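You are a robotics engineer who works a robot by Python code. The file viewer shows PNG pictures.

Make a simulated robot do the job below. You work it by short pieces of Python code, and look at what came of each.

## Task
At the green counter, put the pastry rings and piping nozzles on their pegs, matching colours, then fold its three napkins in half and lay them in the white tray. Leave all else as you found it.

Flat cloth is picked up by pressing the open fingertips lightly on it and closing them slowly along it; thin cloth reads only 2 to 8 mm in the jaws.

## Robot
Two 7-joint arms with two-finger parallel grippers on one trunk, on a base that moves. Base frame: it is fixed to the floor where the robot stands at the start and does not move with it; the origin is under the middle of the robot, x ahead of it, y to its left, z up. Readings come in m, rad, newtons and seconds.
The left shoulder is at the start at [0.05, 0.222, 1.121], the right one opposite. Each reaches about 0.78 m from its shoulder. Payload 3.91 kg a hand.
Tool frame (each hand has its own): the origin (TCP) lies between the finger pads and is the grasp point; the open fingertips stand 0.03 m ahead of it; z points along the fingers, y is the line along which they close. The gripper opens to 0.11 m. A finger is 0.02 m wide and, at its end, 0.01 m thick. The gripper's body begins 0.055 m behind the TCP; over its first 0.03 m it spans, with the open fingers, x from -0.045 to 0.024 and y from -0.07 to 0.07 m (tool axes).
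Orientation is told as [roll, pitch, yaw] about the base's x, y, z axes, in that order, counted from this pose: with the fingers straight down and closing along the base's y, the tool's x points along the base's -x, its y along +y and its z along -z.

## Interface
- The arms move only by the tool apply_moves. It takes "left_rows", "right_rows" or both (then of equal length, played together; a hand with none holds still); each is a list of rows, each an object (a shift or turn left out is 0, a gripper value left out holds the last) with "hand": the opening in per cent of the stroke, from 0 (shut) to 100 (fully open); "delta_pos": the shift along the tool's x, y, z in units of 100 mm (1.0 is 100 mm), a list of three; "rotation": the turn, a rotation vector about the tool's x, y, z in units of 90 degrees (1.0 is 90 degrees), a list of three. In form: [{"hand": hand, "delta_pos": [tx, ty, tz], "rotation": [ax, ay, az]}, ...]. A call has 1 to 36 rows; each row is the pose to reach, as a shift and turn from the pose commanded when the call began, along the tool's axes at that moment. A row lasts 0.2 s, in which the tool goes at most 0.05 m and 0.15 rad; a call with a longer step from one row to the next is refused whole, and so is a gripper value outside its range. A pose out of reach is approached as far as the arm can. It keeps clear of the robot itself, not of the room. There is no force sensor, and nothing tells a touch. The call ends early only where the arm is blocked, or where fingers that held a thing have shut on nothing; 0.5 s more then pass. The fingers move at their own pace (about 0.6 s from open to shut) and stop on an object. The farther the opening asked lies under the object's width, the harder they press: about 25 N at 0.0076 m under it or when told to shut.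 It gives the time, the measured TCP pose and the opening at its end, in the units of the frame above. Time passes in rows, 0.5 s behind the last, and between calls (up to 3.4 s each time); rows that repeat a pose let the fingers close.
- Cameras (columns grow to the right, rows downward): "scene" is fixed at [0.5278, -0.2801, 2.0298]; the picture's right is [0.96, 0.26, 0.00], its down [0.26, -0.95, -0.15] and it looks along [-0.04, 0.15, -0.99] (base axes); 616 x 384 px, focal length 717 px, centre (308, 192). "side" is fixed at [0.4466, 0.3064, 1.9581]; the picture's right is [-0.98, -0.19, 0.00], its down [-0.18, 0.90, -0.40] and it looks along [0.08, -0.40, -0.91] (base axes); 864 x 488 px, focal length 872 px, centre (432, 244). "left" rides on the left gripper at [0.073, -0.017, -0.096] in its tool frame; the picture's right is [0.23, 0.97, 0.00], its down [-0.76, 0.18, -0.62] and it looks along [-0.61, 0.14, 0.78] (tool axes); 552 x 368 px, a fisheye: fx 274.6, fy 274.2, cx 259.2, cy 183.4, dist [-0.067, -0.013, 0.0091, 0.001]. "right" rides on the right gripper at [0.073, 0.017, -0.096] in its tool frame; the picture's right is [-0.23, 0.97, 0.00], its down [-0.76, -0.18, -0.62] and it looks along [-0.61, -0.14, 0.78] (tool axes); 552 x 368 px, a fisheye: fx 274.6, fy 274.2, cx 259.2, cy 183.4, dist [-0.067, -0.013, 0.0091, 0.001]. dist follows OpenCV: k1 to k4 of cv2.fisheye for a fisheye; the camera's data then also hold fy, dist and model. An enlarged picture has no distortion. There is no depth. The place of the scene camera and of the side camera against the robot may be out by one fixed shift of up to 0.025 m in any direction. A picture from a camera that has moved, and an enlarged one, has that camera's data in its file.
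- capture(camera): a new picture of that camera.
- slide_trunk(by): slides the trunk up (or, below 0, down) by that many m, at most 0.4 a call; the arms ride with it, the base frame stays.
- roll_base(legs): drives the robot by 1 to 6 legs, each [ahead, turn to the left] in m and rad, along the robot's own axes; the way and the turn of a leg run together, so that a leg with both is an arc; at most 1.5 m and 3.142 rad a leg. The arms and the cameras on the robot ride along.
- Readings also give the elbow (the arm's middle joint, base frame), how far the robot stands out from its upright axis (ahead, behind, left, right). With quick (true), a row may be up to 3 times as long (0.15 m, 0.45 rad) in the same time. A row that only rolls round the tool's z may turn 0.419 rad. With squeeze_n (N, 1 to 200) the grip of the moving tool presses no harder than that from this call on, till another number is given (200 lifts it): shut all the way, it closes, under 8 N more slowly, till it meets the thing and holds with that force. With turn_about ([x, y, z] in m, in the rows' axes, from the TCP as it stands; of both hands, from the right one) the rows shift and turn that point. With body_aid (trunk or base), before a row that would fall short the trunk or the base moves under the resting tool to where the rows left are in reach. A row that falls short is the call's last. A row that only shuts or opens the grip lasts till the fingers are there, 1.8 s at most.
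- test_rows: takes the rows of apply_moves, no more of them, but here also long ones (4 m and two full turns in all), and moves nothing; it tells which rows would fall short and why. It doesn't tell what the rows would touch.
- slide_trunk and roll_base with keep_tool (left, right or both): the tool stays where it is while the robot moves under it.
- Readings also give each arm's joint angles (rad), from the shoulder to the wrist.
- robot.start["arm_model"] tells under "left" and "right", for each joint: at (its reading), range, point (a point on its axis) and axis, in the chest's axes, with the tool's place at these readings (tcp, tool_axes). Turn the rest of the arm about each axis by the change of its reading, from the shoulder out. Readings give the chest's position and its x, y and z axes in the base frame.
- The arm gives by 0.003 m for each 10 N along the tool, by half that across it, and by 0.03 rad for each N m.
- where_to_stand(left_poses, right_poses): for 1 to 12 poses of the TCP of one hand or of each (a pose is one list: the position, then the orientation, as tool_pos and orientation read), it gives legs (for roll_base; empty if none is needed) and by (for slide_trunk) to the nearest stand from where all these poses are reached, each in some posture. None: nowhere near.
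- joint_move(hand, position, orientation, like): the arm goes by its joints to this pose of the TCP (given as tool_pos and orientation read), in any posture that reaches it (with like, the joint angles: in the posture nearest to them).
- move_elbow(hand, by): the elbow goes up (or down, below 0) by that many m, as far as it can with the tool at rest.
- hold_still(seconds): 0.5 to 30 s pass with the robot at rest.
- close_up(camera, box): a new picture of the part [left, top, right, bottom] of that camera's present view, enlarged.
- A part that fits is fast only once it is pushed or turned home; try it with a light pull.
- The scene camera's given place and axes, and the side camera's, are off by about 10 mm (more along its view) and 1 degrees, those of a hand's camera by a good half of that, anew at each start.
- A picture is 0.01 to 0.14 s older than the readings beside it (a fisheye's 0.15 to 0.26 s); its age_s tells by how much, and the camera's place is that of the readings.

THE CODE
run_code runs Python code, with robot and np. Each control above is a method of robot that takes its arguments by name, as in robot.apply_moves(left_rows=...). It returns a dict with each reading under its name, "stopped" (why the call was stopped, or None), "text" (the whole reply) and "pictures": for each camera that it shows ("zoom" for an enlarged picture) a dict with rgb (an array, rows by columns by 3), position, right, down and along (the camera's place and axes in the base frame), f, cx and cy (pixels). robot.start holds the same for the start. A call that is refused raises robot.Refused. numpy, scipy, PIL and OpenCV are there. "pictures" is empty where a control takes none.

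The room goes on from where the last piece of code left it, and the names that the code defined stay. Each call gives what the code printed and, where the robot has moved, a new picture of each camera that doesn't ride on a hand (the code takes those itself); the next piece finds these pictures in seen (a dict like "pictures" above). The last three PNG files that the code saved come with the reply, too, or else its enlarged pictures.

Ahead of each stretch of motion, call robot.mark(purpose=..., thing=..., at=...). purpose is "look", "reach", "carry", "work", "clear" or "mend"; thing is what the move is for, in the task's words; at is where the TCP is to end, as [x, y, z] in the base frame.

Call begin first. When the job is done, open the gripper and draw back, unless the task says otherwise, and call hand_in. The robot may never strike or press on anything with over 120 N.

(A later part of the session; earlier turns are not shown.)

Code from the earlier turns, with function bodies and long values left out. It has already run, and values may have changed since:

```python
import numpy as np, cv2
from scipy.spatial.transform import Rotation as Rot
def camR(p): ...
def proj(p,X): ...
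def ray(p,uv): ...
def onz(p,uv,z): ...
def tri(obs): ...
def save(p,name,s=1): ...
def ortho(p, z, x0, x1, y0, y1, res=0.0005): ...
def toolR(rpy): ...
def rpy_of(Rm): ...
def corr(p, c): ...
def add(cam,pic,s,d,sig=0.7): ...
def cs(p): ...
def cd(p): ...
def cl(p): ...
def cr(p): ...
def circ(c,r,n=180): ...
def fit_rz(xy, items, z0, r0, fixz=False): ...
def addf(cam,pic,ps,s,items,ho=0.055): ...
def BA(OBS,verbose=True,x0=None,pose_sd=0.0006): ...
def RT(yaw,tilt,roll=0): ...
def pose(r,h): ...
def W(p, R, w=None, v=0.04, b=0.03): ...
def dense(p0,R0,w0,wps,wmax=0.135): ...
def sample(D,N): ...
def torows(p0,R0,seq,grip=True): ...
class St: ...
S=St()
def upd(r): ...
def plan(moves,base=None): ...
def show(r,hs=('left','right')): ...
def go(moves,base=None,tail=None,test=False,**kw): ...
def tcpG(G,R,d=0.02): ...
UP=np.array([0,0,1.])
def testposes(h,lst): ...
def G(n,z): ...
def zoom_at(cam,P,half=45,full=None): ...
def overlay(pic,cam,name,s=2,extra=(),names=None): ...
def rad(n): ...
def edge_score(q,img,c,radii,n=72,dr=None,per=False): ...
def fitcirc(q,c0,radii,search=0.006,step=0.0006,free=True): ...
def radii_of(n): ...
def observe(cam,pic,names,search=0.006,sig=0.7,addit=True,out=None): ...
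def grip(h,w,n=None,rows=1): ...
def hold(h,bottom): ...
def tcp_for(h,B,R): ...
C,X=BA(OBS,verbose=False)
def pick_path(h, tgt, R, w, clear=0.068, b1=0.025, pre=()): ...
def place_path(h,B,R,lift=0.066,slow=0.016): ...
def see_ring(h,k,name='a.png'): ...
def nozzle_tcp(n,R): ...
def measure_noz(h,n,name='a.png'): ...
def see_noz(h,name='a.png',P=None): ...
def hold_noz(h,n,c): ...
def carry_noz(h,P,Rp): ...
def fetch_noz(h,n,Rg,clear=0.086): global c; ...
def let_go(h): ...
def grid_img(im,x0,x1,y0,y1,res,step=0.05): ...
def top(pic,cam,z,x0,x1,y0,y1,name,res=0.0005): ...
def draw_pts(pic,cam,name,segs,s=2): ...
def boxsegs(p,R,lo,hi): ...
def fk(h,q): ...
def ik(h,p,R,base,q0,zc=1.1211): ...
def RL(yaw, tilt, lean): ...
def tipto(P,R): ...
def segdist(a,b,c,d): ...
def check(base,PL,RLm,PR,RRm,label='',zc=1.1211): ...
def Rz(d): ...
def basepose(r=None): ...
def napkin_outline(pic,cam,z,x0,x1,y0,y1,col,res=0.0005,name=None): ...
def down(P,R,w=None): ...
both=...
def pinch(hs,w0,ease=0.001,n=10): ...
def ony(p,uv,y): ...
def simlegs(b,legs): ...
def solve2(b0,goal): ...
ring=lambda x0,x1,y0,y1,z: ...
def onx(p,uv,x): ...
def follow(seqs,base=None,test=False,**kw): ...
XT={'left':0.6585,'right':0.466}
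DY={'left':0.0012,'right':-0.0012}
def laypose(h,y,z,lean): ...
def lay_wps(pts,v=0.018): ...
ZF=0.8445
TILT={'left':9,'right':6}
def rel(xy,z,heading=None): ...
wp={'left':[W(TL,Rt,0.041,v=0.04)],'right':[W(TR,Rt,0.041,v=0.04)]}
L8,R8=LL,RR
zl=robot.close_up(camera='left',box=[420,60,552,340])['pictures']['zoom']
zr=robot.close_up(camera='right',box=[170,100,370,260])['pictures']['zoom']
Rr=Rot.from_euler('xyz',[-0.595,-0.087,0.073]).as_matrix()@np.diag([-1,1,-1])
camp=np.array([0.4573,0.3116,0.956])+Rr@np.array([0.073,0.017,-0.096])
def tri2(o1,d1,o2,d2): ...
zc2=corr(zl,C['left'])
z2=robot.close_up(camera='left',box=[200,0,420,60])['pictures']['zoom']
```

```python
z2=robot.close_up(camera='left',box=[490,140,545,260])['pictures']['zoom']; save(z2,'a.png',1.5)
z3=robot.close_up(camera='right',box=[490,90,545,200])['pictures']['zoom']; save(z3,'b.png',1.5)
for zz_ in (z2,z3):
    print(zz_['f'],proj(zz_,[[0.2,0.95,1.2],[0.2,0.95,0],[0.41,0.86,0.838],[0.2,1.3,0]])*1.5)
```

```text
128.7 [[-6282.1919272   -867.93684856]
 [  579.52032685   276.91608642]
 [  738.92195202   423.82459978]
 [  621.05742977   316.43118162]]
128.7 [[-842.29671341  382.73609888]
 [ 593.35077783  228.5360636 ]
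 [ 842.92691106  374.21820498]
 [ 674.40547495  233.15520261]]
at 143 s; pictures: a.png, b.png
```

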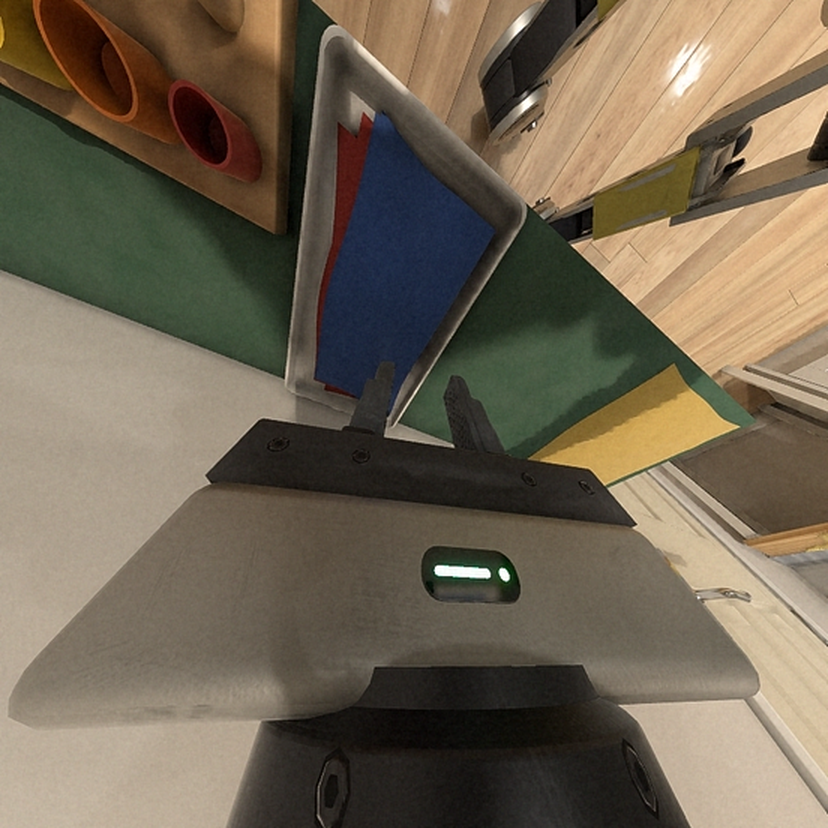

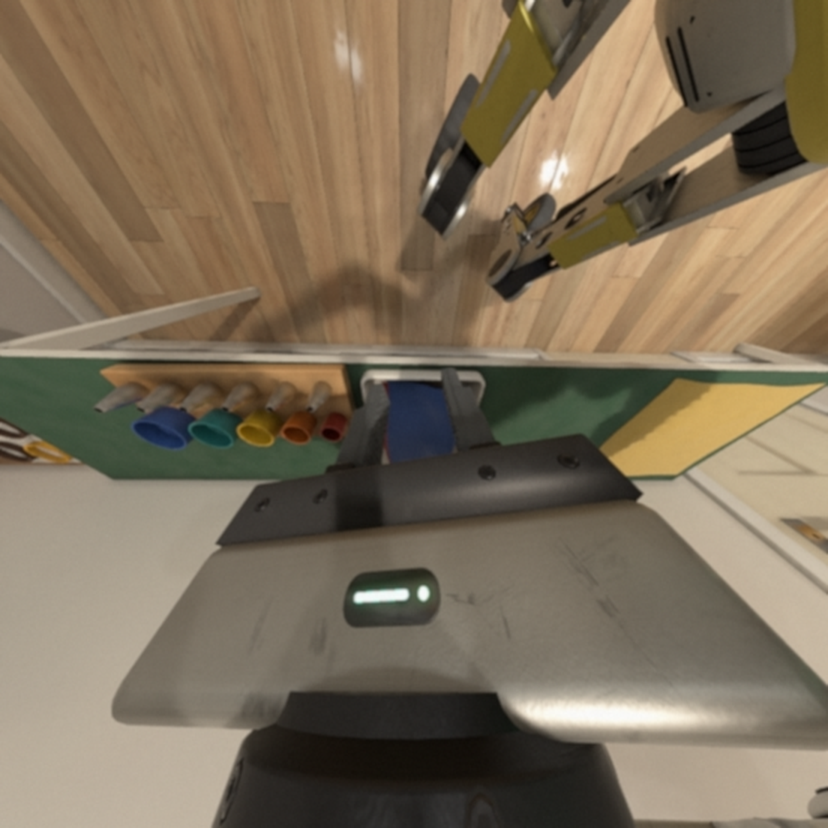

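```python
b,hd=basepose()
robot.mark(purpose='reach',thing='yellow napkin',at=[0.555,0.82,0.87])
r=robot.roll_base(legs=[[0,float(np.radians(37-hd))]]); upd(r); print(r['text'])
S.cmd={h:S.pose[h] for h in ('left','right')}
both()
```

```text
t: 146.9
left_tool_pos: [0.4571, 0.765, 1.0004]
left_orientation: [0.0, -0.031, 1.478]
left_width: 0.0397
left_joint angles: [1.906, 0.415, -1.772, 1.684, 1.841, -1.494, 2.066]
left_elbow: [0.207, 0.902, 1.211]
right_tool_pos: [0.4566, 0.5721, 0.9992]
right_orientation: [0.002, -0.037, 1.475]
right_width: 0.0413
right_joint angles: [1.806, 0.635, -1.56, 2.197, -1.353, 1.553, -2.414]
right_elbow: [0.6109, 0.321, 1.181]
trunk travel left (down, up): [-0.365, 0.118]
robot x, y, heading: [0.1459, 0.4535, 0.635]
stands out: [0.49, 0.29, 0.39, 0.44]
chest position: [0.146, 0.4533, 1.1226]
chest axes: [[0.8033, 0.5956, 0.0], [-0.5956, 0.8033, 0.0001], [0.0, -0.0001, 1.0]]
at 147 s; pictures: scene, side, a.png
```

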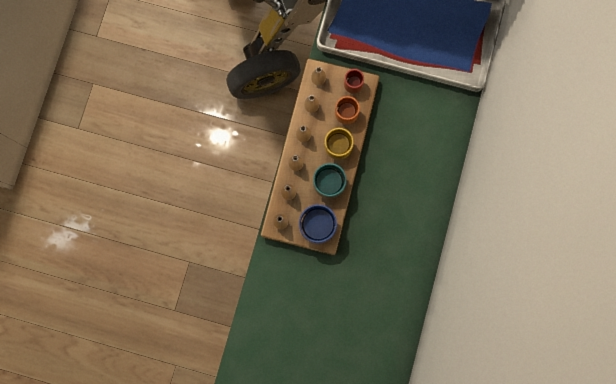

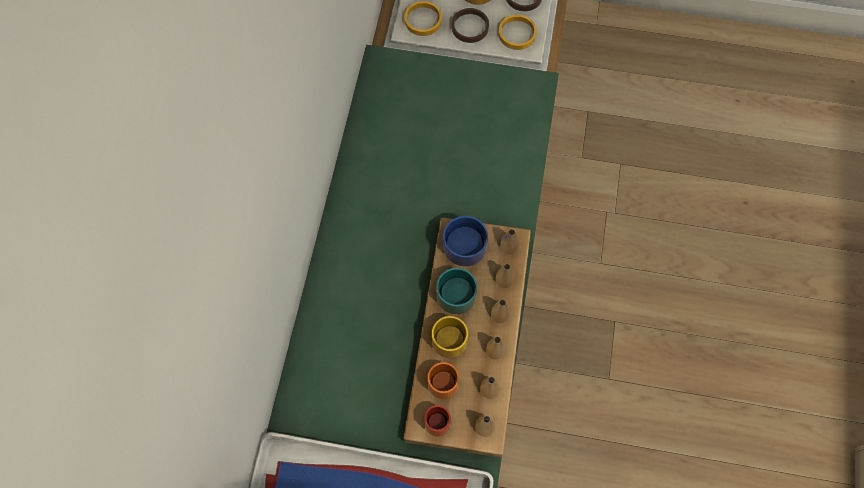

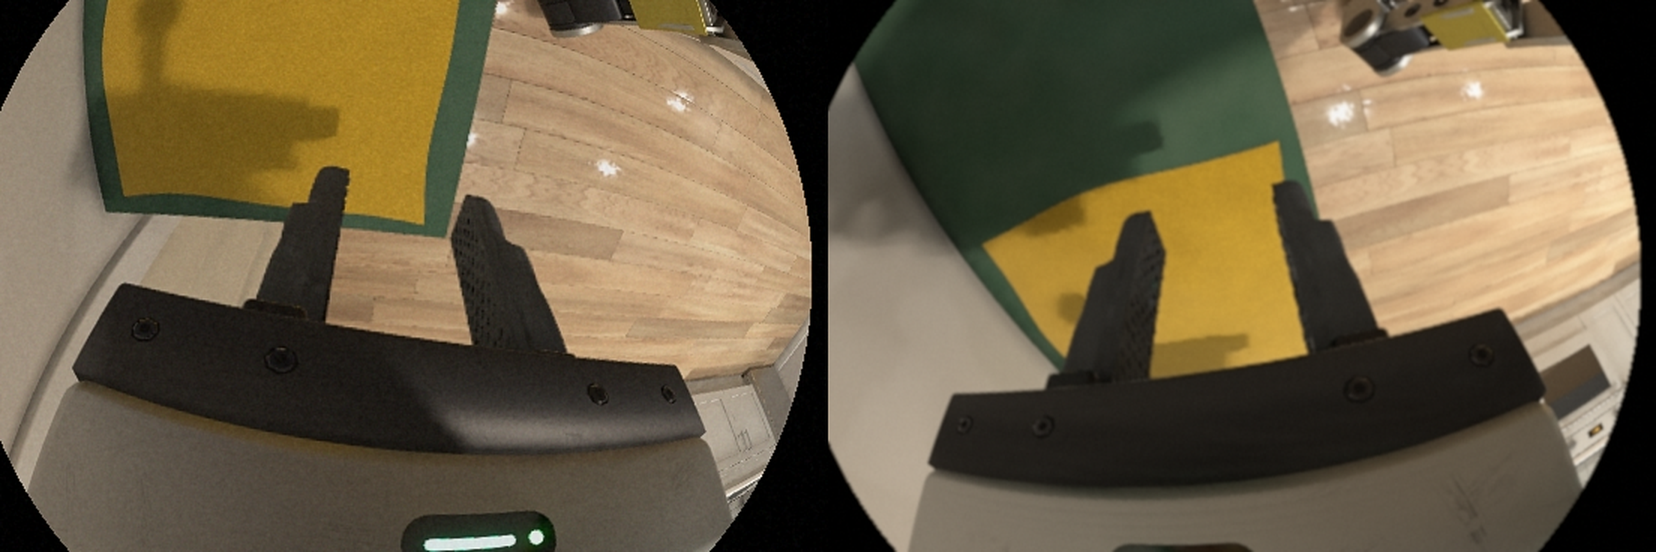

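```python
both()
L9,R9=LL,RR
zl=robot.close_up(camera='left',box=[490,140,545,260])['pictures']['zoom']
zl2=robot.close_up(camera='left',box=[50,0,330,150])['pictures']['zoom']
print(zl2['f'])
P1=napkin_outline(zl,'left',0.839,0.40,0.72,0.56,0.89,'yellow',name='a.png')
P2=napkin_outline(R9,'right',0.839,0.40,0.72,0.56,0.89,'yellow',name='b.png')
P3=napkin_outline(L9,'left',0.839,0.40,0.72,0.56,0.89,'yellow',name='c.png')
```

```text
302.1
centroid [0.5529 0.7248] area 0.0614
  x 0.442: y 0.6070..0.8540 mid 0.7305
  x 0.477: y 0.6060..0.8535 mid 0.7298
  x 0.512: y 0.6015..0.8490 mid 0.7252
  x 0.547: y 0.5980..0.8515 mid 0.7248
  x 0.582: y 0.5980..0.8490 mid 0.7235
  x 0.617: y 0.6005..0.8465 mid 0.7235
  x 0.652: y 0.6020..0.8490 mid 0.7255
  y 0.618: x 0.4225..0.6725 mid 0.5475
  y 0.653: x 0.4270..0.6735 mid 0.5503
  y 0.688: x 0.4290..0.6785 mid 0.5537
  y 0.723: x 0.4280..0.6820 mid 0.5550
  y 0.758: x 0.4290..0.6805 mid 0.5547
  y 0.793: x 0.4305..0.6765 mid 0.5535
  y 0.828: x 0.4275..0.6755 mid 0.5515
centroid [0.542  0.7028] area 0.0398
  x 0.444: y 0.6065..0.8315 mid 0.7190
  x 0.479: y 0.6050..0.8305 mid 0.7177
  x 0.514: y 0.6010..0.8275 mid 0.7143
  x 0.549: y 0.5970..0.8220 mid 0.7095
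  x 0.584: y 0.5975..0.8190 mid 0.7083
  x 0.619: y 0.6005..0.6950 mid 0.6478
  x 0.654: y 0.6010..0.7290 mid 0.6650
  y 0.617: x 0.4245..0.6765 mid 0.5505
  y 0.652: x 0.4385..0.6775 mid 0.5580
  y 0.687: x 0.4405..0.6825 mid 0.5615
  y 0.722: x 0.4420..0.6865 mid 0.5642
  y 0.757: x 0.4430..0.5820 mid 0.5125
  y 0.792: x 0.4440..0.6015 mid 0.5227
centroid [0.5556 0.77  ] area 0.0383
  x 0.445: y 0.6915..0.8535 mid 0.7725
  x 0.480: y 0.6970..0.8530 mid 0.7750
  x 0.515: y 0.6995..0.8480 mid 0.7737
  x 0.550: y 0.6990..0.8510 mid 0.7750
  x 0.585: y 0.6955..0.8480 mid 0.7717
  x 0.620: y 0.6905..0.8465 mid 0.7685
  x 0.655: y 0.6830..0.8485 mid 0.7658
  y 0.699: x 0.4290..0.6790 mid 0.5540
  y 0.734: x 0.4290..0.6815 mid 0.5553
  y 0.769: x 0.4305..0.6785 mid 0.5545
  y 0.804: x 0.4310..0.6755 mid 0.5533
  y 0.839: x 0.4255..0.6750 mid 0.5502
at 147 s; pictures: a.png, b.png, c.png
```

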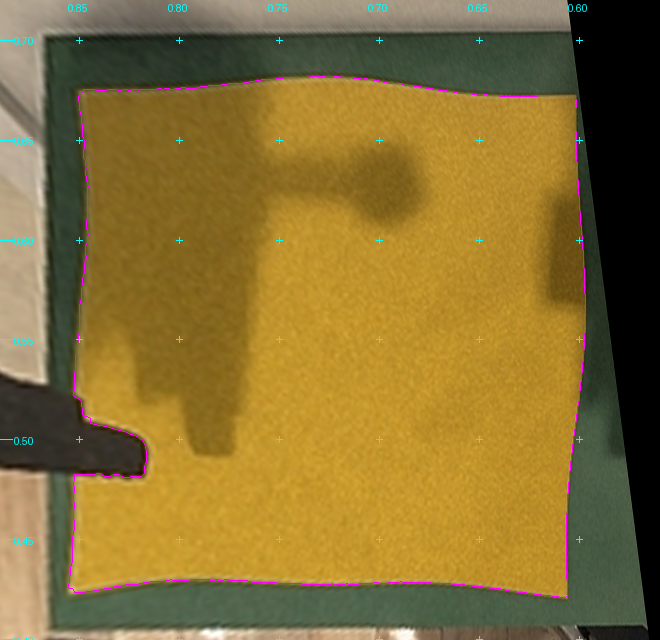

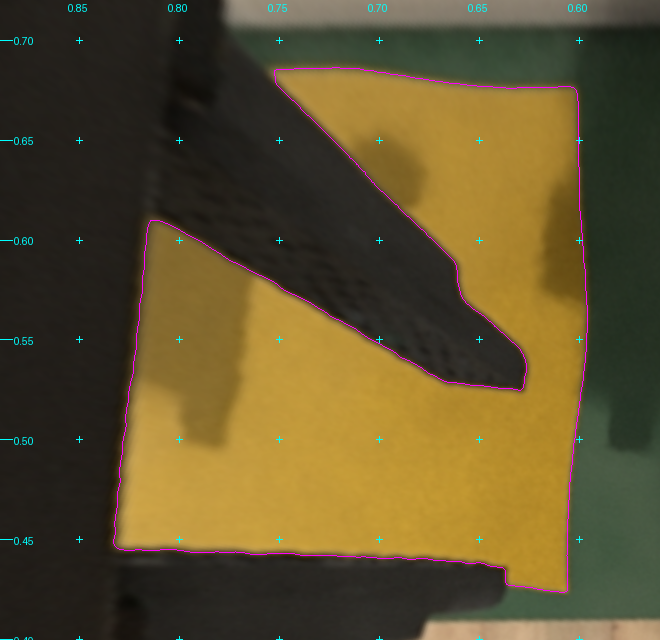

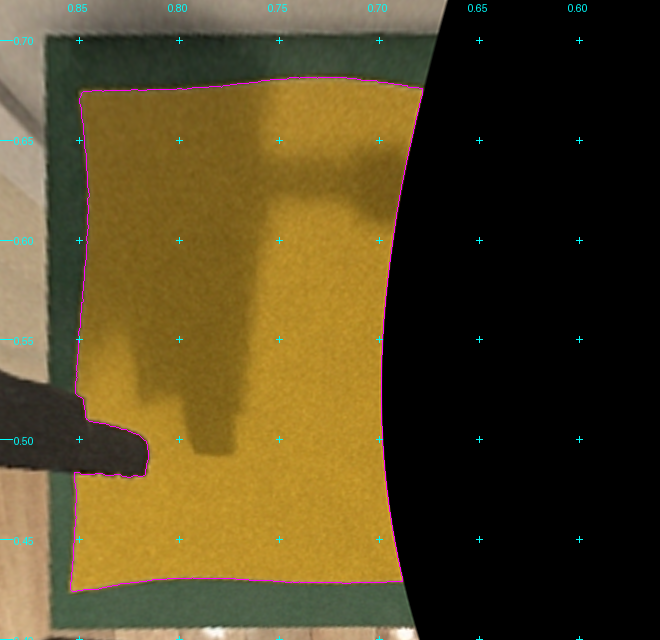

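```python
print(TILT,DY,XT,S.cw)
PY={'left':np.array([0.552,0.821,0.8392]),'right':np.array([0.5505,0.628,0.8392])}
RY={h:RT(89.3,TILT[h]) for h in PY}
wp={h:down(PY[h],RY[h],0.041) for h in PY}
t=go(wp,test=True)
b,hd=basepose()
check((b[0],b[1],hd),PY['left'],RY['left'],PY['right'],RY['right'],'pinch')
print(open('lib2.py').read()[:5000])
```

```text
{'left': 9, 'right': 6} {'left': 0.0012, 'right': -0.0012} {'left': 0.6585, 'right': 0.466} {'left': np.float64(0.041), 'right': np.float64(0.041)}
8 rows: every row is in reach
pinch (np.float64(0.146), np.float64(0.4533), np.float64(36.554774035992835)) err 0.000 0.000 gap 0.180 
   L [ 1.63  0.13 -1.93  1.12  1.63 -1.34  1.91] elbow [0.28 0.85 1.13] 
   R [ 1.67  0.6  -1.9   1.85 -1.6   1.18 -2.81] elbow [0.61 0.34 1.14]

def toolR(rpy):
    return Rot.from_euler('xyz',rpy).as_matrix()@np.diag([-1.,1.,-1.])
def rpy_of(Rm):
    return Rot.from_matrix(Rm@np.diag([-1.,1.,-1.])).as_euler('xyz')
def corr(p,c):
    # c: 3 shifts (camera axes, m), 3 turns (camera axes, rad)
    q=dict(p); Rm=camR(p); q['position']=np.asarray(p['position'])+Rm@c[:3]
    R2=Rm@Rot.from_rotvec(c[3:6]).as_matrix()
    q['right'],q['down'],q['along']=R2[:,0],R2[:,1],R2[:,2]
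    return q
at 147 s; pictures: scene, side
```

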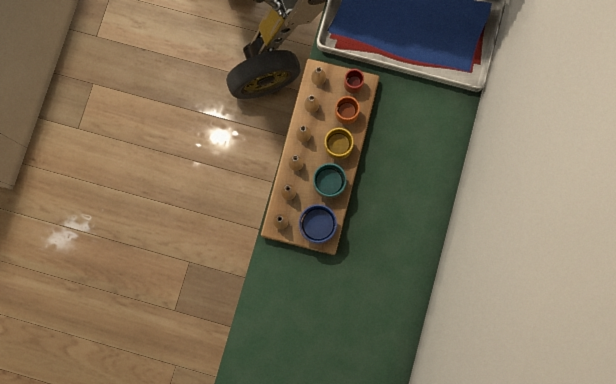

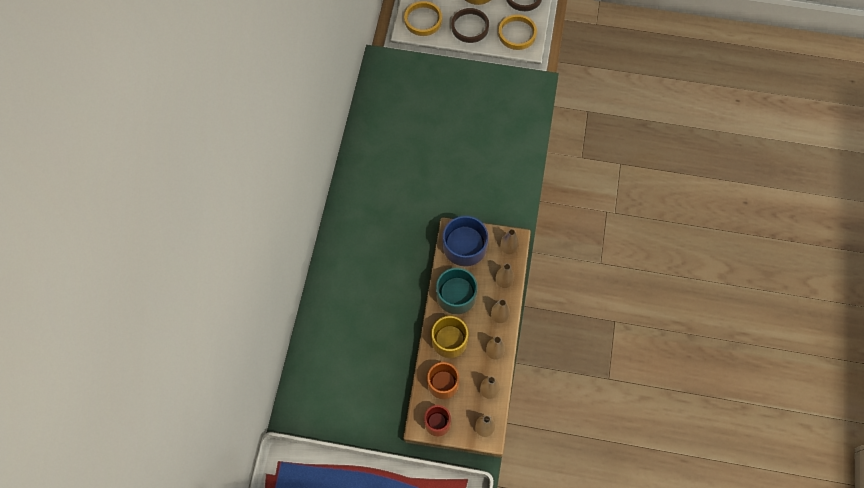

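```python
for k,v in list(globals().items()):
    if isinstance(v,dict) and set(v.keys())=={'left','right'} and k not in ('AM','am','wp'):
        print(k,str(v)[:400].replace('\n',' '))
    elif isinstance(v,np.ndarray) and v.shape==(3,3): print(k,np.round(np.degrees(rpy_of(v)),1) if abs(np.linalg.det(v)-1)<1e-3 else '')
```

```text
v {'left': {'at': [1.85616, 0.45152, -1.5694, 1.5509, 1.82771, -1.69943, 1.11823], 'range': [[-1.15192, 2.96706], [-0.40143, 2.56563], [-2.56563, 2.56563], [0.03491, 2.51327], [-2.86234, 2.86234], [-2.00713, 2.00713], [-3.00197, 3.00197]], 'point': [[0.05, 0.1578, 0.0], [0.05, 0.2222, 0.0], [0.1271, 0.2612, 0.0226], [0.3153, 0.3341, 0.0779], [0.3725, 0.261, 0.0948], [0.4578, 0.0865, 0.1201], [0.4577
Rl [-0.1  0.   0.1]
Rr [-34.1  -5.    4.2]
R0_ [-32.2  -5.    4. ]
Ra_ [  0. -22.   0.]
Rt_ [  0. -25.  -5.]
Rg [ -0. -13.  38.]
HELD {'left': (array([ 6.22929658e-04, -6.11699179e-18,  3.43001707e-02]), array([-0.18885889,  0.00294601, -0.98199982])), 'right': (array([ 1.82975115e-03, -9.37957211e-18,  3.34657911e-02]), array([-0.19082252,  0.        , -0.98162455]))}
Rp [ -0. -24.  40.]
Rf_ [ 0. -6.  0.]
Rn_ [ 0. -3.  0.]
mv {'left': [{'p': array([0.65378206, 0.17120944, 0.99005847]), 'R': array([[-0.98748131, -0.01218724,  0.15726451],        [-0.02297809,  0.9974896 , -0.06698135],        [-0.1560534 , -0.06975647, -0.98528238]]), 'w': None, 'v': 0.012, 'b': 0.012}, {'p': array([0.65375069, 0.19077757, 0.97576585]), 'R': array([[-0.98731566, -0.01206659,  0.15831042],        [-0.0365365 ,  0.98761463, -0.15258581], 
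base {'left': (array([0.65136415, 0.4503    , 0.86903566]), array([[-0.9945219 ,  0.        ,  0.10452846],        [ 0.        ,  1.        ,  0.        ],        [-0.10452846,  0.        , -0.9945219 ]])), 'right': (array([0.45992992, 0.452     , 0.86915889]), array([[-0.99862953,  0.        ,  0.05233596],        [ 0.        ,  1.        ,  0.        ],        [-0.05233596,  0.        , -0.99862953]]
XT {'left': 0.6585, 'right': 0.466}
TILT {'left': 9, 'right': 6}
DY {'left': 0.0012, 'right': -0.0012}
R [-34.1  -5.    4.1]
full {'left': [{'p': array([0.64834176, 0.28549828, 0.90575448]), 'R': array([[-0.98660473, -0.01044519,  0.16279435],        [-0.09500609,  0.8480271 , -0.52136731],        [-0.13260824, -0.52984991, -0.83765991]]), 'w': 0.018, 'v': 0.012, 'b': 0.012}, {'p': array([0.64557425, 0.29436153, 0.9499947 ]), 'R': array([[-0.98660473, -0.01044519,  0.16279435],        [-0.09500609,  0.8480271 , -0.52136731],
PY {'left': array([0.552 , 0.821 , 0.8392]), 'right': array([0.5505, 0.628 , 0.8392])}
Rt [-0.  -2.  15.3]
RY {'left': array([[-0.01206659, -0.99992537,  0.00191116],        [-0.98761463,  0.012217  ,  0.15642279],        [-0.15643447,  0.        , -0.98768834]]), 'right': array([[-0.01215007, -0.99992537,  0.00127702],        [-0.99444767,  0.012217  ,  0.10452066],        [-0.10452846,  0.        , -0.9945219 ]])}
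at 147 s; pictures: none, as the robot has not moved
```

```python
RY={'left':RT(89.3,6),'right':RT(89.3,3)}
wp={h:down(PY[h],RY[h],0.041) for h in PY}
t=go(wp,test=True)
robot.mark(purpose='reach',thing='yellow napkin',at=[float(x) for x in tipto(PY['left'],RY['left'])])
r=go(wp)
both()
```

```text
8 rows: every row is in reach
left 8 rows; off by mm [ 0.  -0.3  2.8] deg [ 0.07 -0.11 -0.22]
right 8 rows; off by mm [0.4 0.2 2.7] deg [-0.08 -0.11  0.19]
left t 148.9 pos [0.552, 0.8176, 0.8718] rpy [-0.1 -6.1 89.1] w 0.0397 q [1.618, 0.143, -1.895, 1.1, 1.656, -1.339, 1.866] elbow [0.278, 0.858, 1.1309]
right t 148.9 pos [0.5509, 0.6266, 0.8719] rpy [-0.1 -2.9 89.5] w 0.0413 q [1.527, 0.585, -1.721, 1.803, -1.663, 1.363, -2.836] elbow [0.614, 0.34, 1.109]
at 149 s; pictures: scene, side, a.png
```

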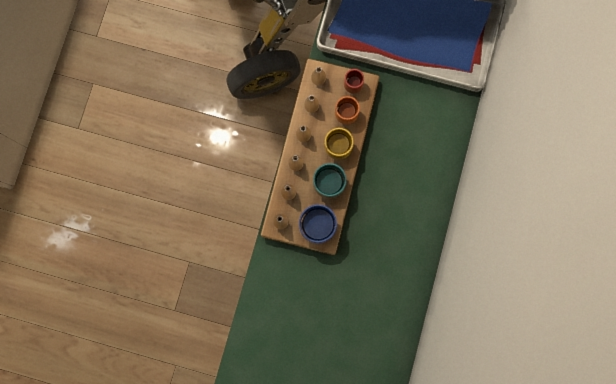

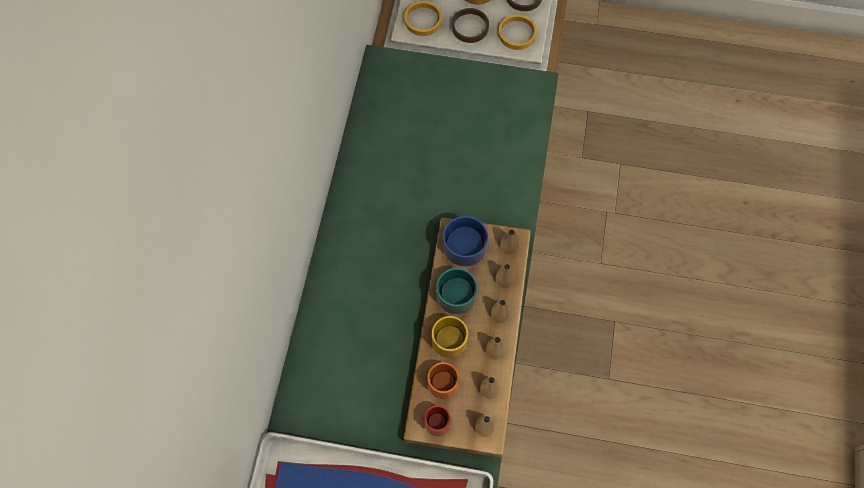

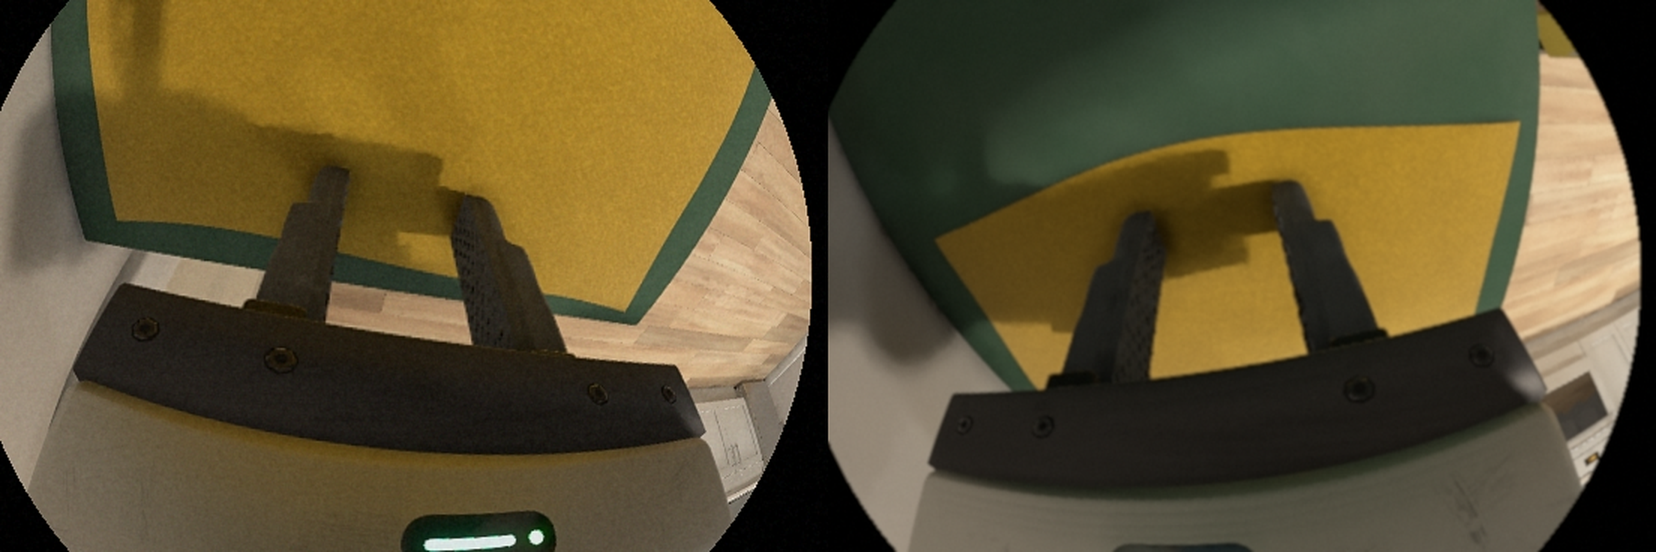

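```python
both()
for pic,cam,uvs in ((LL,'left',[(117.5,220),(627,311)]),(RR,'right',[(934-828,239),(1520-828,121)])):
    print(cam,[np.round(onz(corr(pic,C[cam]),np.array(u)/1.5,0.8395),4) for u in uvs])
robot.mark(purpose='work',thing='yellow napkin',at=[float(x) for x in S.cmd['left'][0]])
r=pinch(['left','right'],0.041,ease=0.0,n=7)
both()
```

```text
left [array([0.674 , 0.8505, 0.8395]), array([0.4228, 0.8541, 0.8395])]
right [array([0.6752, 0.6015, 0.8395]), array([0.4238, 0.6061, 0.8395])]
left t 151.6 pos [0.5523, 0.8174, 0.8718] rpy [-0.5 -5.8 89.5] w 0.0019 q [1.616, 0.148, -1.89, 1.105, 1.655, -1.335, 1.874] elbow [0.277, 0.859, 1.13]
right t 151.6 pos [0.5517, 0.627, 0.8723] rpy [-0.3 -3.5 89.4] w 0.002 q [1.525, 0.592, -1.717, 1.81, -1.672, 1.356, -2.831] elbow [0.615, 0.338, 1.108]
at 152 s; pictures: scene, side, a.png
```

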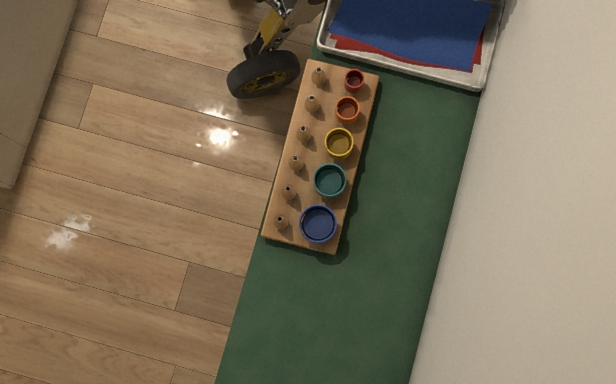

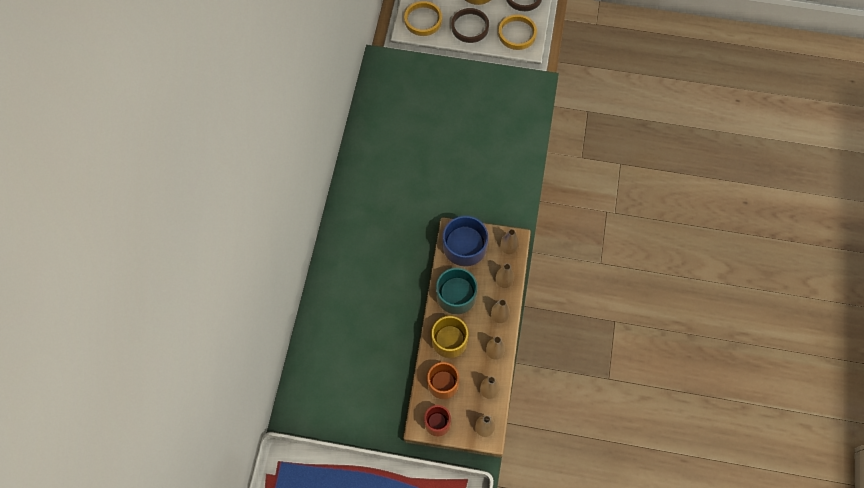

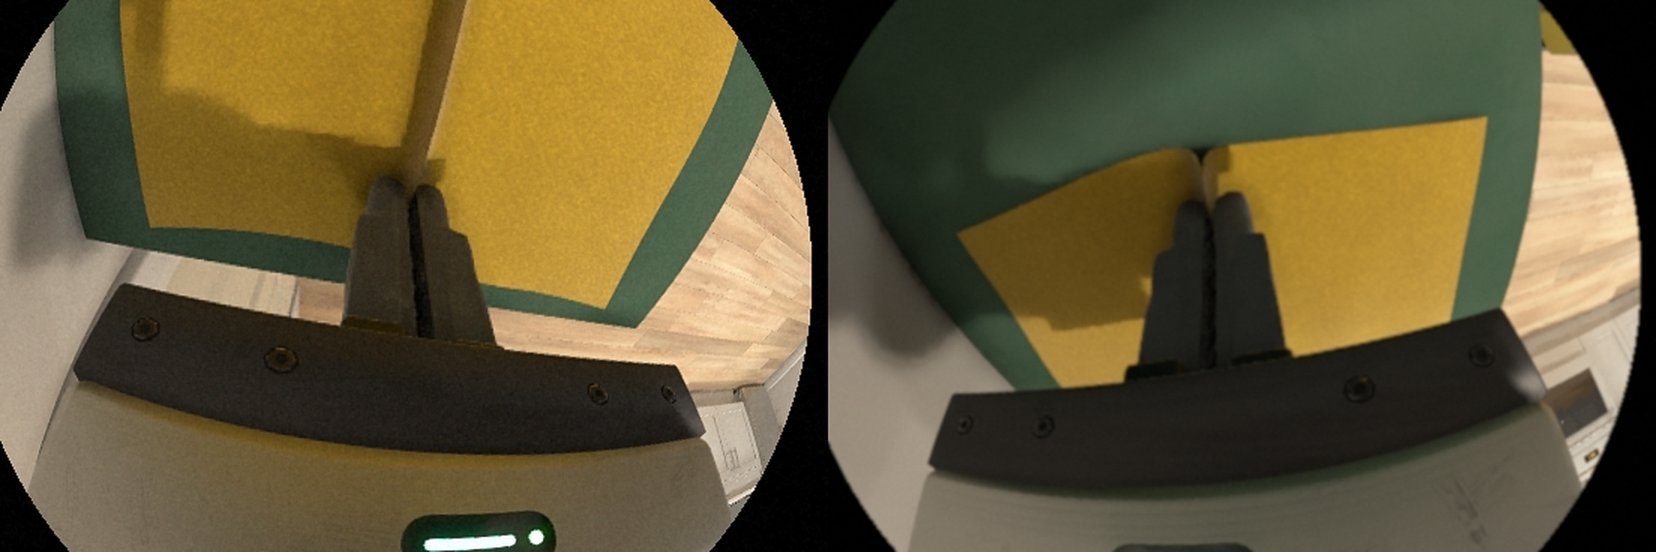

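```python
b,hd=basepose()
base=dict(S.cmd)
a=np.radians(48)
TLr=np.array([0.442,0.055]); TRr=TLr-0.193*np.array([np.cos(a),np.sin(a)])
TT={'left':rel(TLr,1.002),'right':rel(TRr,1.002)}
RTv={'left':RT(hd+48,6),'right':RT(hd+48,3)}
wp={h:[W(base[h][0]+UP*0.06,base[h][1],v=0.016,b=0.02),W(base[h][0]+UP*0.14,base[h][1],v=0.028,b=0.025),W(tipto(TT[h],RTv[h]),RTv[h],v=0.03)] for h in TT}
t=go(wp,base=base,test=True)
assert 'every row is in reach' in (t if isinstance(t,str) else t['text'])
robot.mark(purpose='work',thing='yellow napkin',at=[float(x) for x in tipto(TT['left'],RTv['left'])])
r=go(wp,base=base)
print(S.r['text'])
both()
```

```text
12 rows: every row is in reach
left 12 rows; off by mm [-0.4 -0.2  0.5] deg [ 0.07 -0.01  0.23]
right 12 rows; off by mm [ 0.6  0.1 -0.2] deg [ 0.22  0.15 -0.04]
left t 154.5 pos [0.4671, 0.7572, 1.0323] rpy [ 0.  -6.1 84.8] w 0.0019 q [1.96, 0.347, -1.74, 1.637, 1.841, -1.571, 2.093] elbow [0.218, 0.887, 1.229]
right t 154.5 pos [0.4499, 0.5669, 1.0318] rpy [ 0.2 -3.2 84.5] w 0.002 q [1.864, 0.644, -1.494, 2.204, -1.267, 1.59, -2.402] elbow [0.607, 0.316, 1.197]
t: 154.5
left_tool_pos: [0.4671, 0.7572, 1.0323]
left_orientation: [0.0, -0.106, 1.48]
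left_width: 0.0019
left_joint angles: [1.96, 0.347, -1.74, 1.637, 1.841, -1.571, 2.093]
left_elbow: [0.218, 0.887, 1.229]
right_tool_pos: [0.4499, 0.5669, 1.0318]
right_orientation: [0.003, -0.056, 1.475]
right_width: 0.002
right_joint angles: [1.864, 0.644, -1.494, 2.204, -1.267, 1.59, -2.402]
right_elbow: [0.607, 0.316, 1.197]
left joints allow a turn about the tool's z of: [5.061, -1.396]
right joints allow a turn about the tool's z of: [6.109, -0.698]
trunk travel left (down, up): [-0.365, 0.118]
robot x, y, heading: [0.1459, 0.4535, 0.635]
stands out: [0.49, 0.29, 0.37, 0.44]
chest position: [0.1461, 0.4534, 1.1233]
chest axes: [[0.8032, 0.5957, 0.0], [-0.5957, 0.8032, 0.0001], [0.0001, 0.0, 1.0]]
at 155 s; pictures: scene, side, a.png
```

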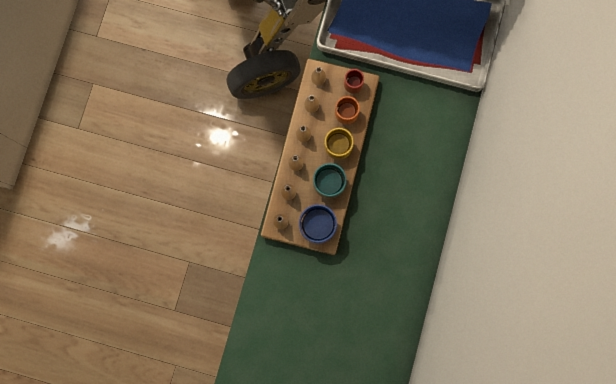

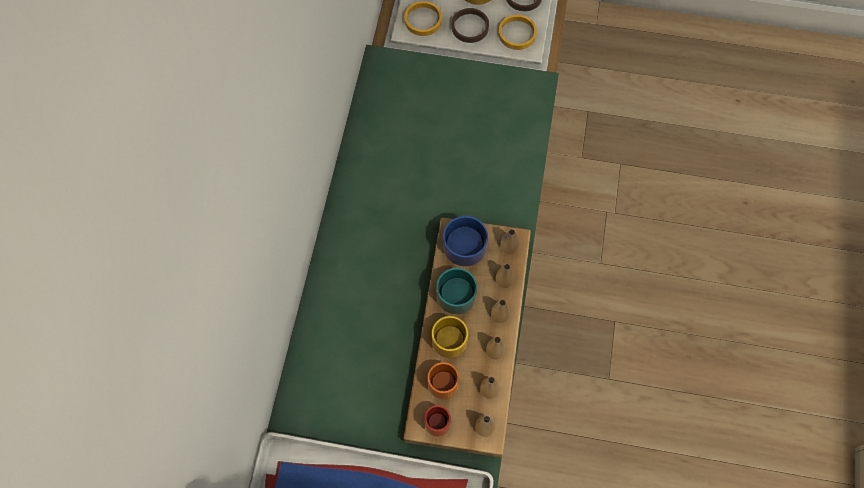

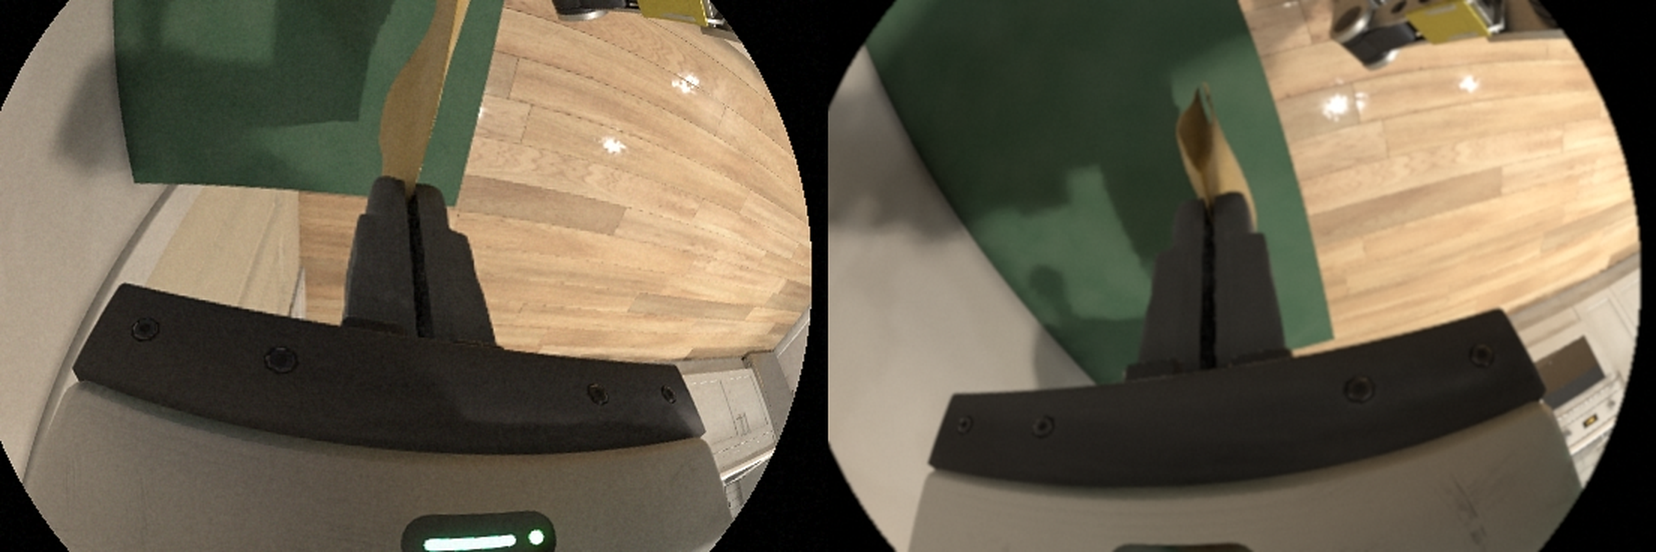

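```python
b,hd=basepose()
robot.mark(purpose='carry',thing='yellow napkin',at=[0.654,0.285,0.895])
r=robot.roll_base(legs=[[0,float(np.radians(-32.7-hd))]]); upd(r); print(r['text'])
S.cmd={h:S.pose[h] for h in ('left','right')}
b,hd=basepose()
if r['stopped'] is None and abs(hd+32.7)<3 and min(S.w.values())>0.001:
    wp=lay_wps([(0.161,ZF+0.147,3,0.024)])
    t=go(wp,test=True)
    if 'every row is in reach' in (t if isinstance(t,str) else t['text']): r=go(wp)
both()
```

```text
t: 158.7
left_tool_pos: [0.547, 0.267, 1.0316]
left_orientation: [0.0, -0.105, 0.277]
left_width: 0.0019
left_joint angles: [1.958, 0.349, -1.738, 1.637, 1.84, -1.571, 2.084]
left_elbow: [0.576, 0.546, 1.228]
right_tool_pos: [0.3637, 0.213, 1.0318]
right_orientation: [-0.004, -0.054, 0.284]
right_width: 0.002
right_joint angles: [1.866, 0.641, -1.496, 2.204, -1.269, 1.593, -2.4]
right_elbow: [0.189, -0.025, 1.198]
trunk travel left (down, up): [-0.365, 0.117]
robot x, y, heading: [0.1482, 0.4493, -0.556]
stands out: [0.49, 0.29, 0.37, 0.44]
chest position: [0.1462, 0.4536, 1.1233]
chest axes: [[0.8494, -0.5278, 0.0], [0.5278, 0.8494, -0.0002], [0.0001, 0.0002, 1.0]]
8 rows: every row is in reach
left 8 rows; off by mm [-0.6 -0.3 -0.2] deg [ 0.12 -0.12  0.05]
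right 8 rows; off by mm [-0.1 -0.6  0.1] deg [ 0.04 -0.08  0.19]
left t 161.2 pos [0.6532, 0.1634, 1.0209] rpy [-2.9 -9.1  1.2] w 0.002 q [1.817, 0.012, -1.754, 0.831, 1.728, -1.527, 1.375] elbow [0.544, 0.449, 1.192]
right t 161.2 pos [0.4627, 0.1607, 1.0214] rpy [-3.  -6.1  1.2] w 0.002 q [1.826, 0.534, -1.587, 1.838, -1.438, 1.58, -2.41] elbow [0.219, -0.012, 1.19]
at 162 s; pictures: scene, side, a.png
```

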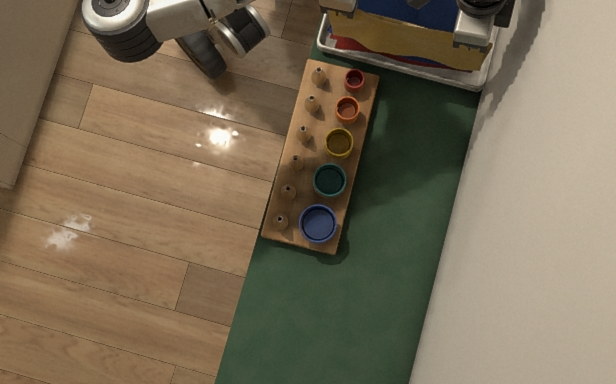

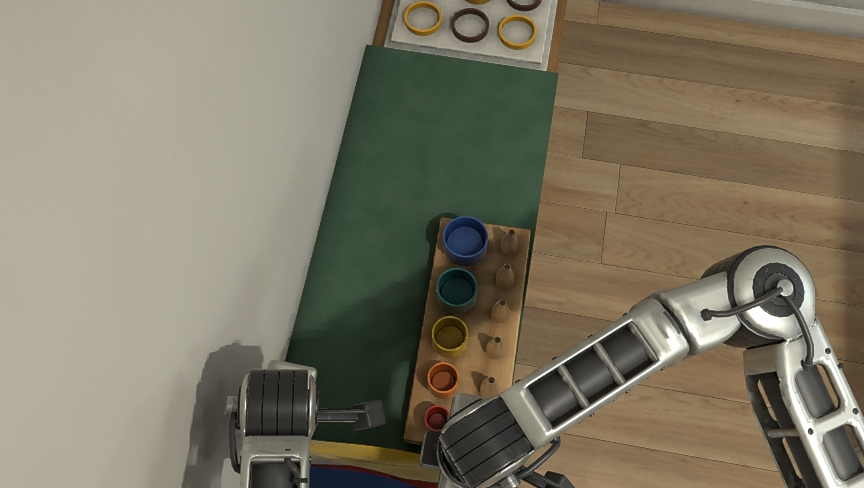

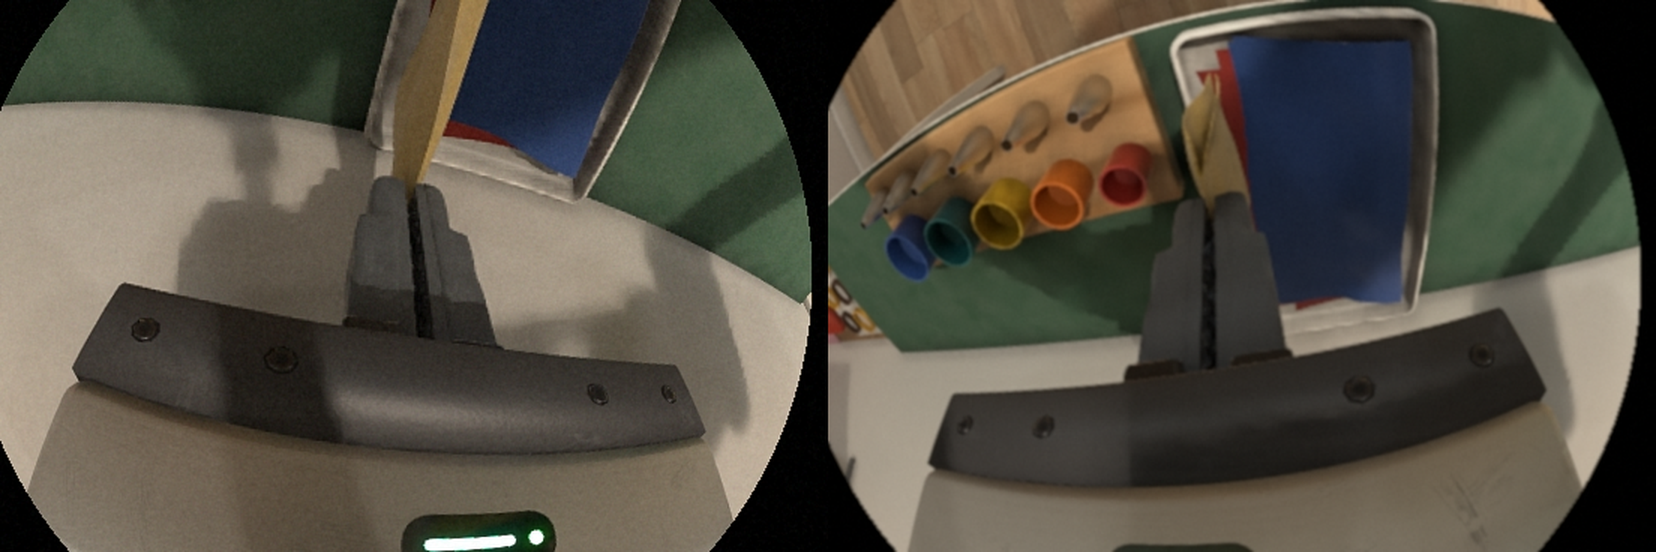

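```python
both()
zs=robot.close_up(camera='scene',box=[310,0,520,100])['pictures']['zoom']; save(zs,'b.png',1.5)
zr=robot.close_up(camera='right',box=[190,10,330,150])['pictures']['zoom']; save(zr,'c.png',1.2)
zl=robot.close_up(camera='left',box=[230,0,370,120])['pictures']['zoom']; save(zl,'a.png',1.2)
```

```text
at 162 s; pictures: b.png, c.png, a.png
```

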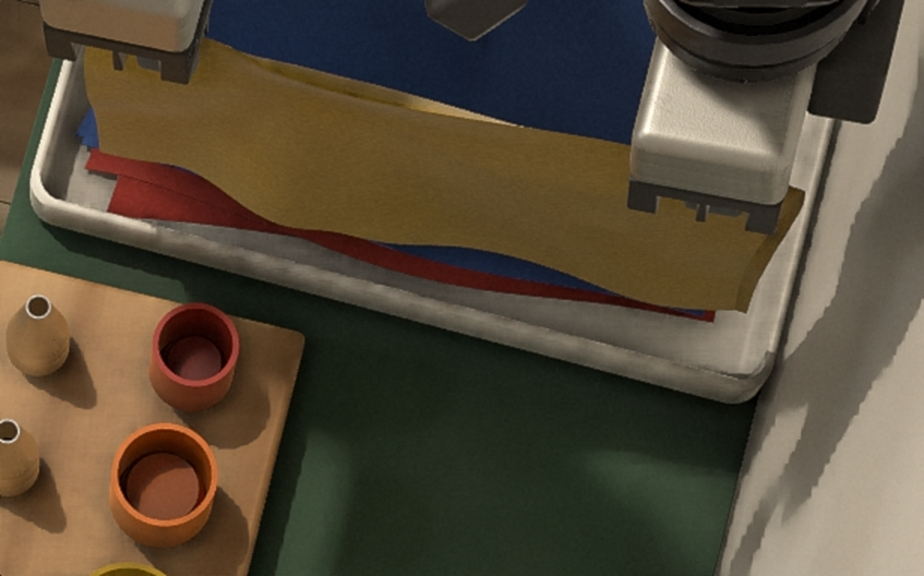

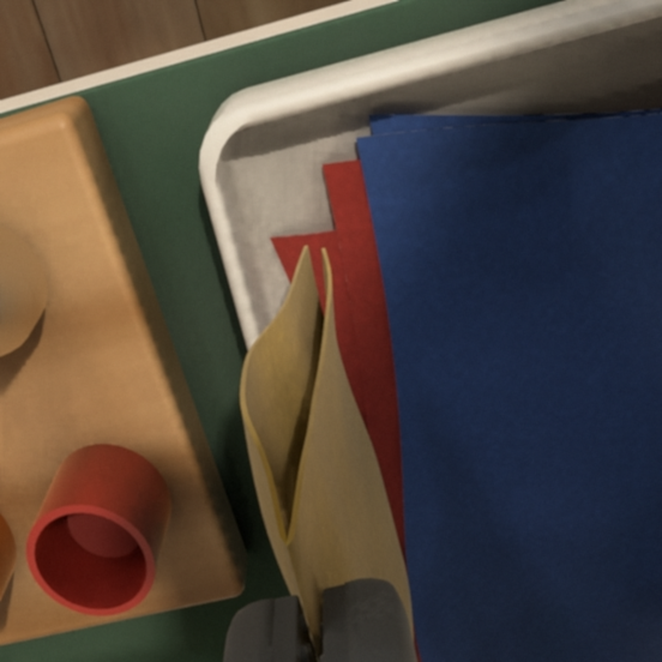

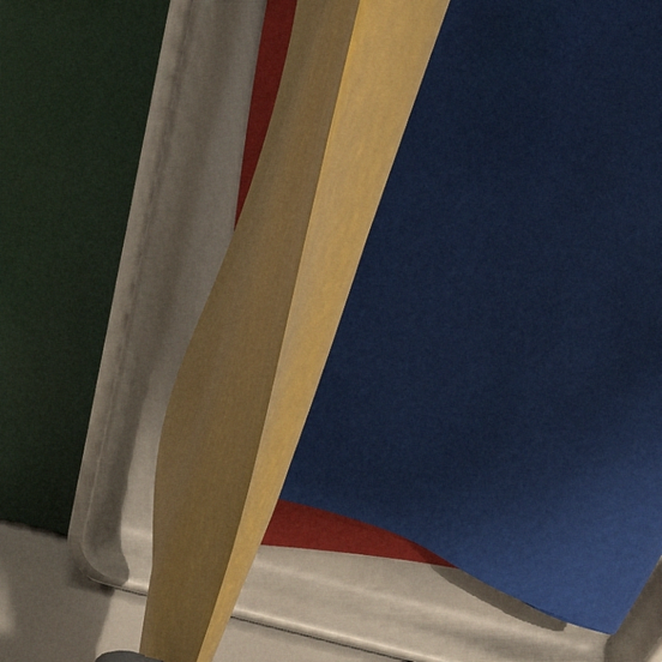

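```python
zsc=corr(zs,C['scene']); zrc=corr(zr,C['right']); zlc=corr(zl,C['left'])
for uv in ((306,246),(325,249)):
    print(tri([(zsc,np.array([100,150])/1.5),(zrc,np.array(uv)/1.2)]))
for uv in ((100,150),(180,168),(270,225),(380,243),(480,253),(560,278),(650,303),(737,310),(747,312)):
    print(uv,np.round(onz(zsc,np.array(uv)/1.5,0.879),4))
print('blue corners',[np.round(onz(zrc,np.array(u)/1.2,0.849),4) for u in ((357,139),(371,116))], 'rim',np.round(onz(zrc,np.array((222,200))/1.2,0.861),4))
# far fold corner of blue
Rc=corr(RR,C['right'])
print(tri([(zlc,np.array([607,633])/1.2),(Rc,np.array([1402-828,301])/1.5)]))
```

```text
(array([0.4443607 , 0.15796527, 0.87874038]), [np.float64(3.768498127891754e-06), np.float64(3.768498127760197e-06)])
(array([0.44535804, 0.16045364, 0.87523349]), [np.float64(0.0017032173848140293), np.float64(0.0017032173848139896)])
(100, 150) [0.4444 0.1579 0.879 ]
(180, 168) [0.4754 0.1593 0.879 ]
(270, 225) [0.5141 0.147  0.879 ]
(380, 243) [0.5558 0.1516 0.879 ]
(480, 253) [0.593  0.1581 0.879 ]
(560, 278) [0.6243 0.1569 0.879 ]
(650, 303) [0.6592 0.1567 0.879 ]
(737, 310) [0.6912 0.1631 0.879 ]
(747, 312) [0.6949 0.1633 0.879 ]
blue corners [array([0.4338, 0.1711, 0.849 ]), array([0.4302, 0.1749, 0.849 ])] rim [0.4364 0.1402 0.861 ]
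(array([0.68940581, 0.29292435, 0.85926639]), [np.float64(0.0012704266510216273), np.float64(0.0012704266510218743)])
at 162 s; pictures: none, as the robot has not moved
```

```python
XT={'left':0.6550,'right':0.4622}
pts=[(0.169,ZF+0.117,4,.012),(0.186,ZF+0.104,9,.012),(0.212,ZF+0.081,16,.016),(0.241,ZF+0.053,25,.016),(0.269,ZF+0.026,34,.010)]
wp=lay_wps(pts)
t=go(wp,test=True)
assert 'every row is in reach' in (t if isinstance(t,str) else t['text'])
robot.mark(purpose='carry',thing='yellow napkin',at=[float(x) for x in laypose('left',*pts[-1][:3])[0]])
r=go(wp)
both()
zs=robot.close_up(camera='scene',box=[310,0,520,100])['pictures']['zoom']; save(zs,'b.png',1.5)
zr=robot.close_up(camera='right',box=[130,40,330,180])['pictures']['zoom']; save(zr,'c.png',1.2)
```

```text
15 rows: every row is in reach
left 15 rows; off by mm [-0.2 -0.2  0.3] deg [-0.07  0.23 -0.1 ]
right 15 rows; off by mm [0.4 0.4 0.3] deg [ 0.16  0.11 -0.27]
left t 165.1 pos [0.6499, 0.2865, 0.8954] rpy [-34.4  -7.2   5.7] w 0.002 q [1.58, 0.806, -1.82, 1.813, 1.286, -0.754, 1.751] elbow [0.599, 0.671, 1.12]
right t 165.1 pos [0.4593, 0.2848, 0.8955] rpy [-34.   -4.9   3.8] w 0.002 q [1.71, -0.14, -1.909, 1.761, -1.752, 1.738, -1.848] elbow [0.349, 0.1359, 1.157]
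at 165 s; pictures: scene, side, a.png, b.png, c.png
```

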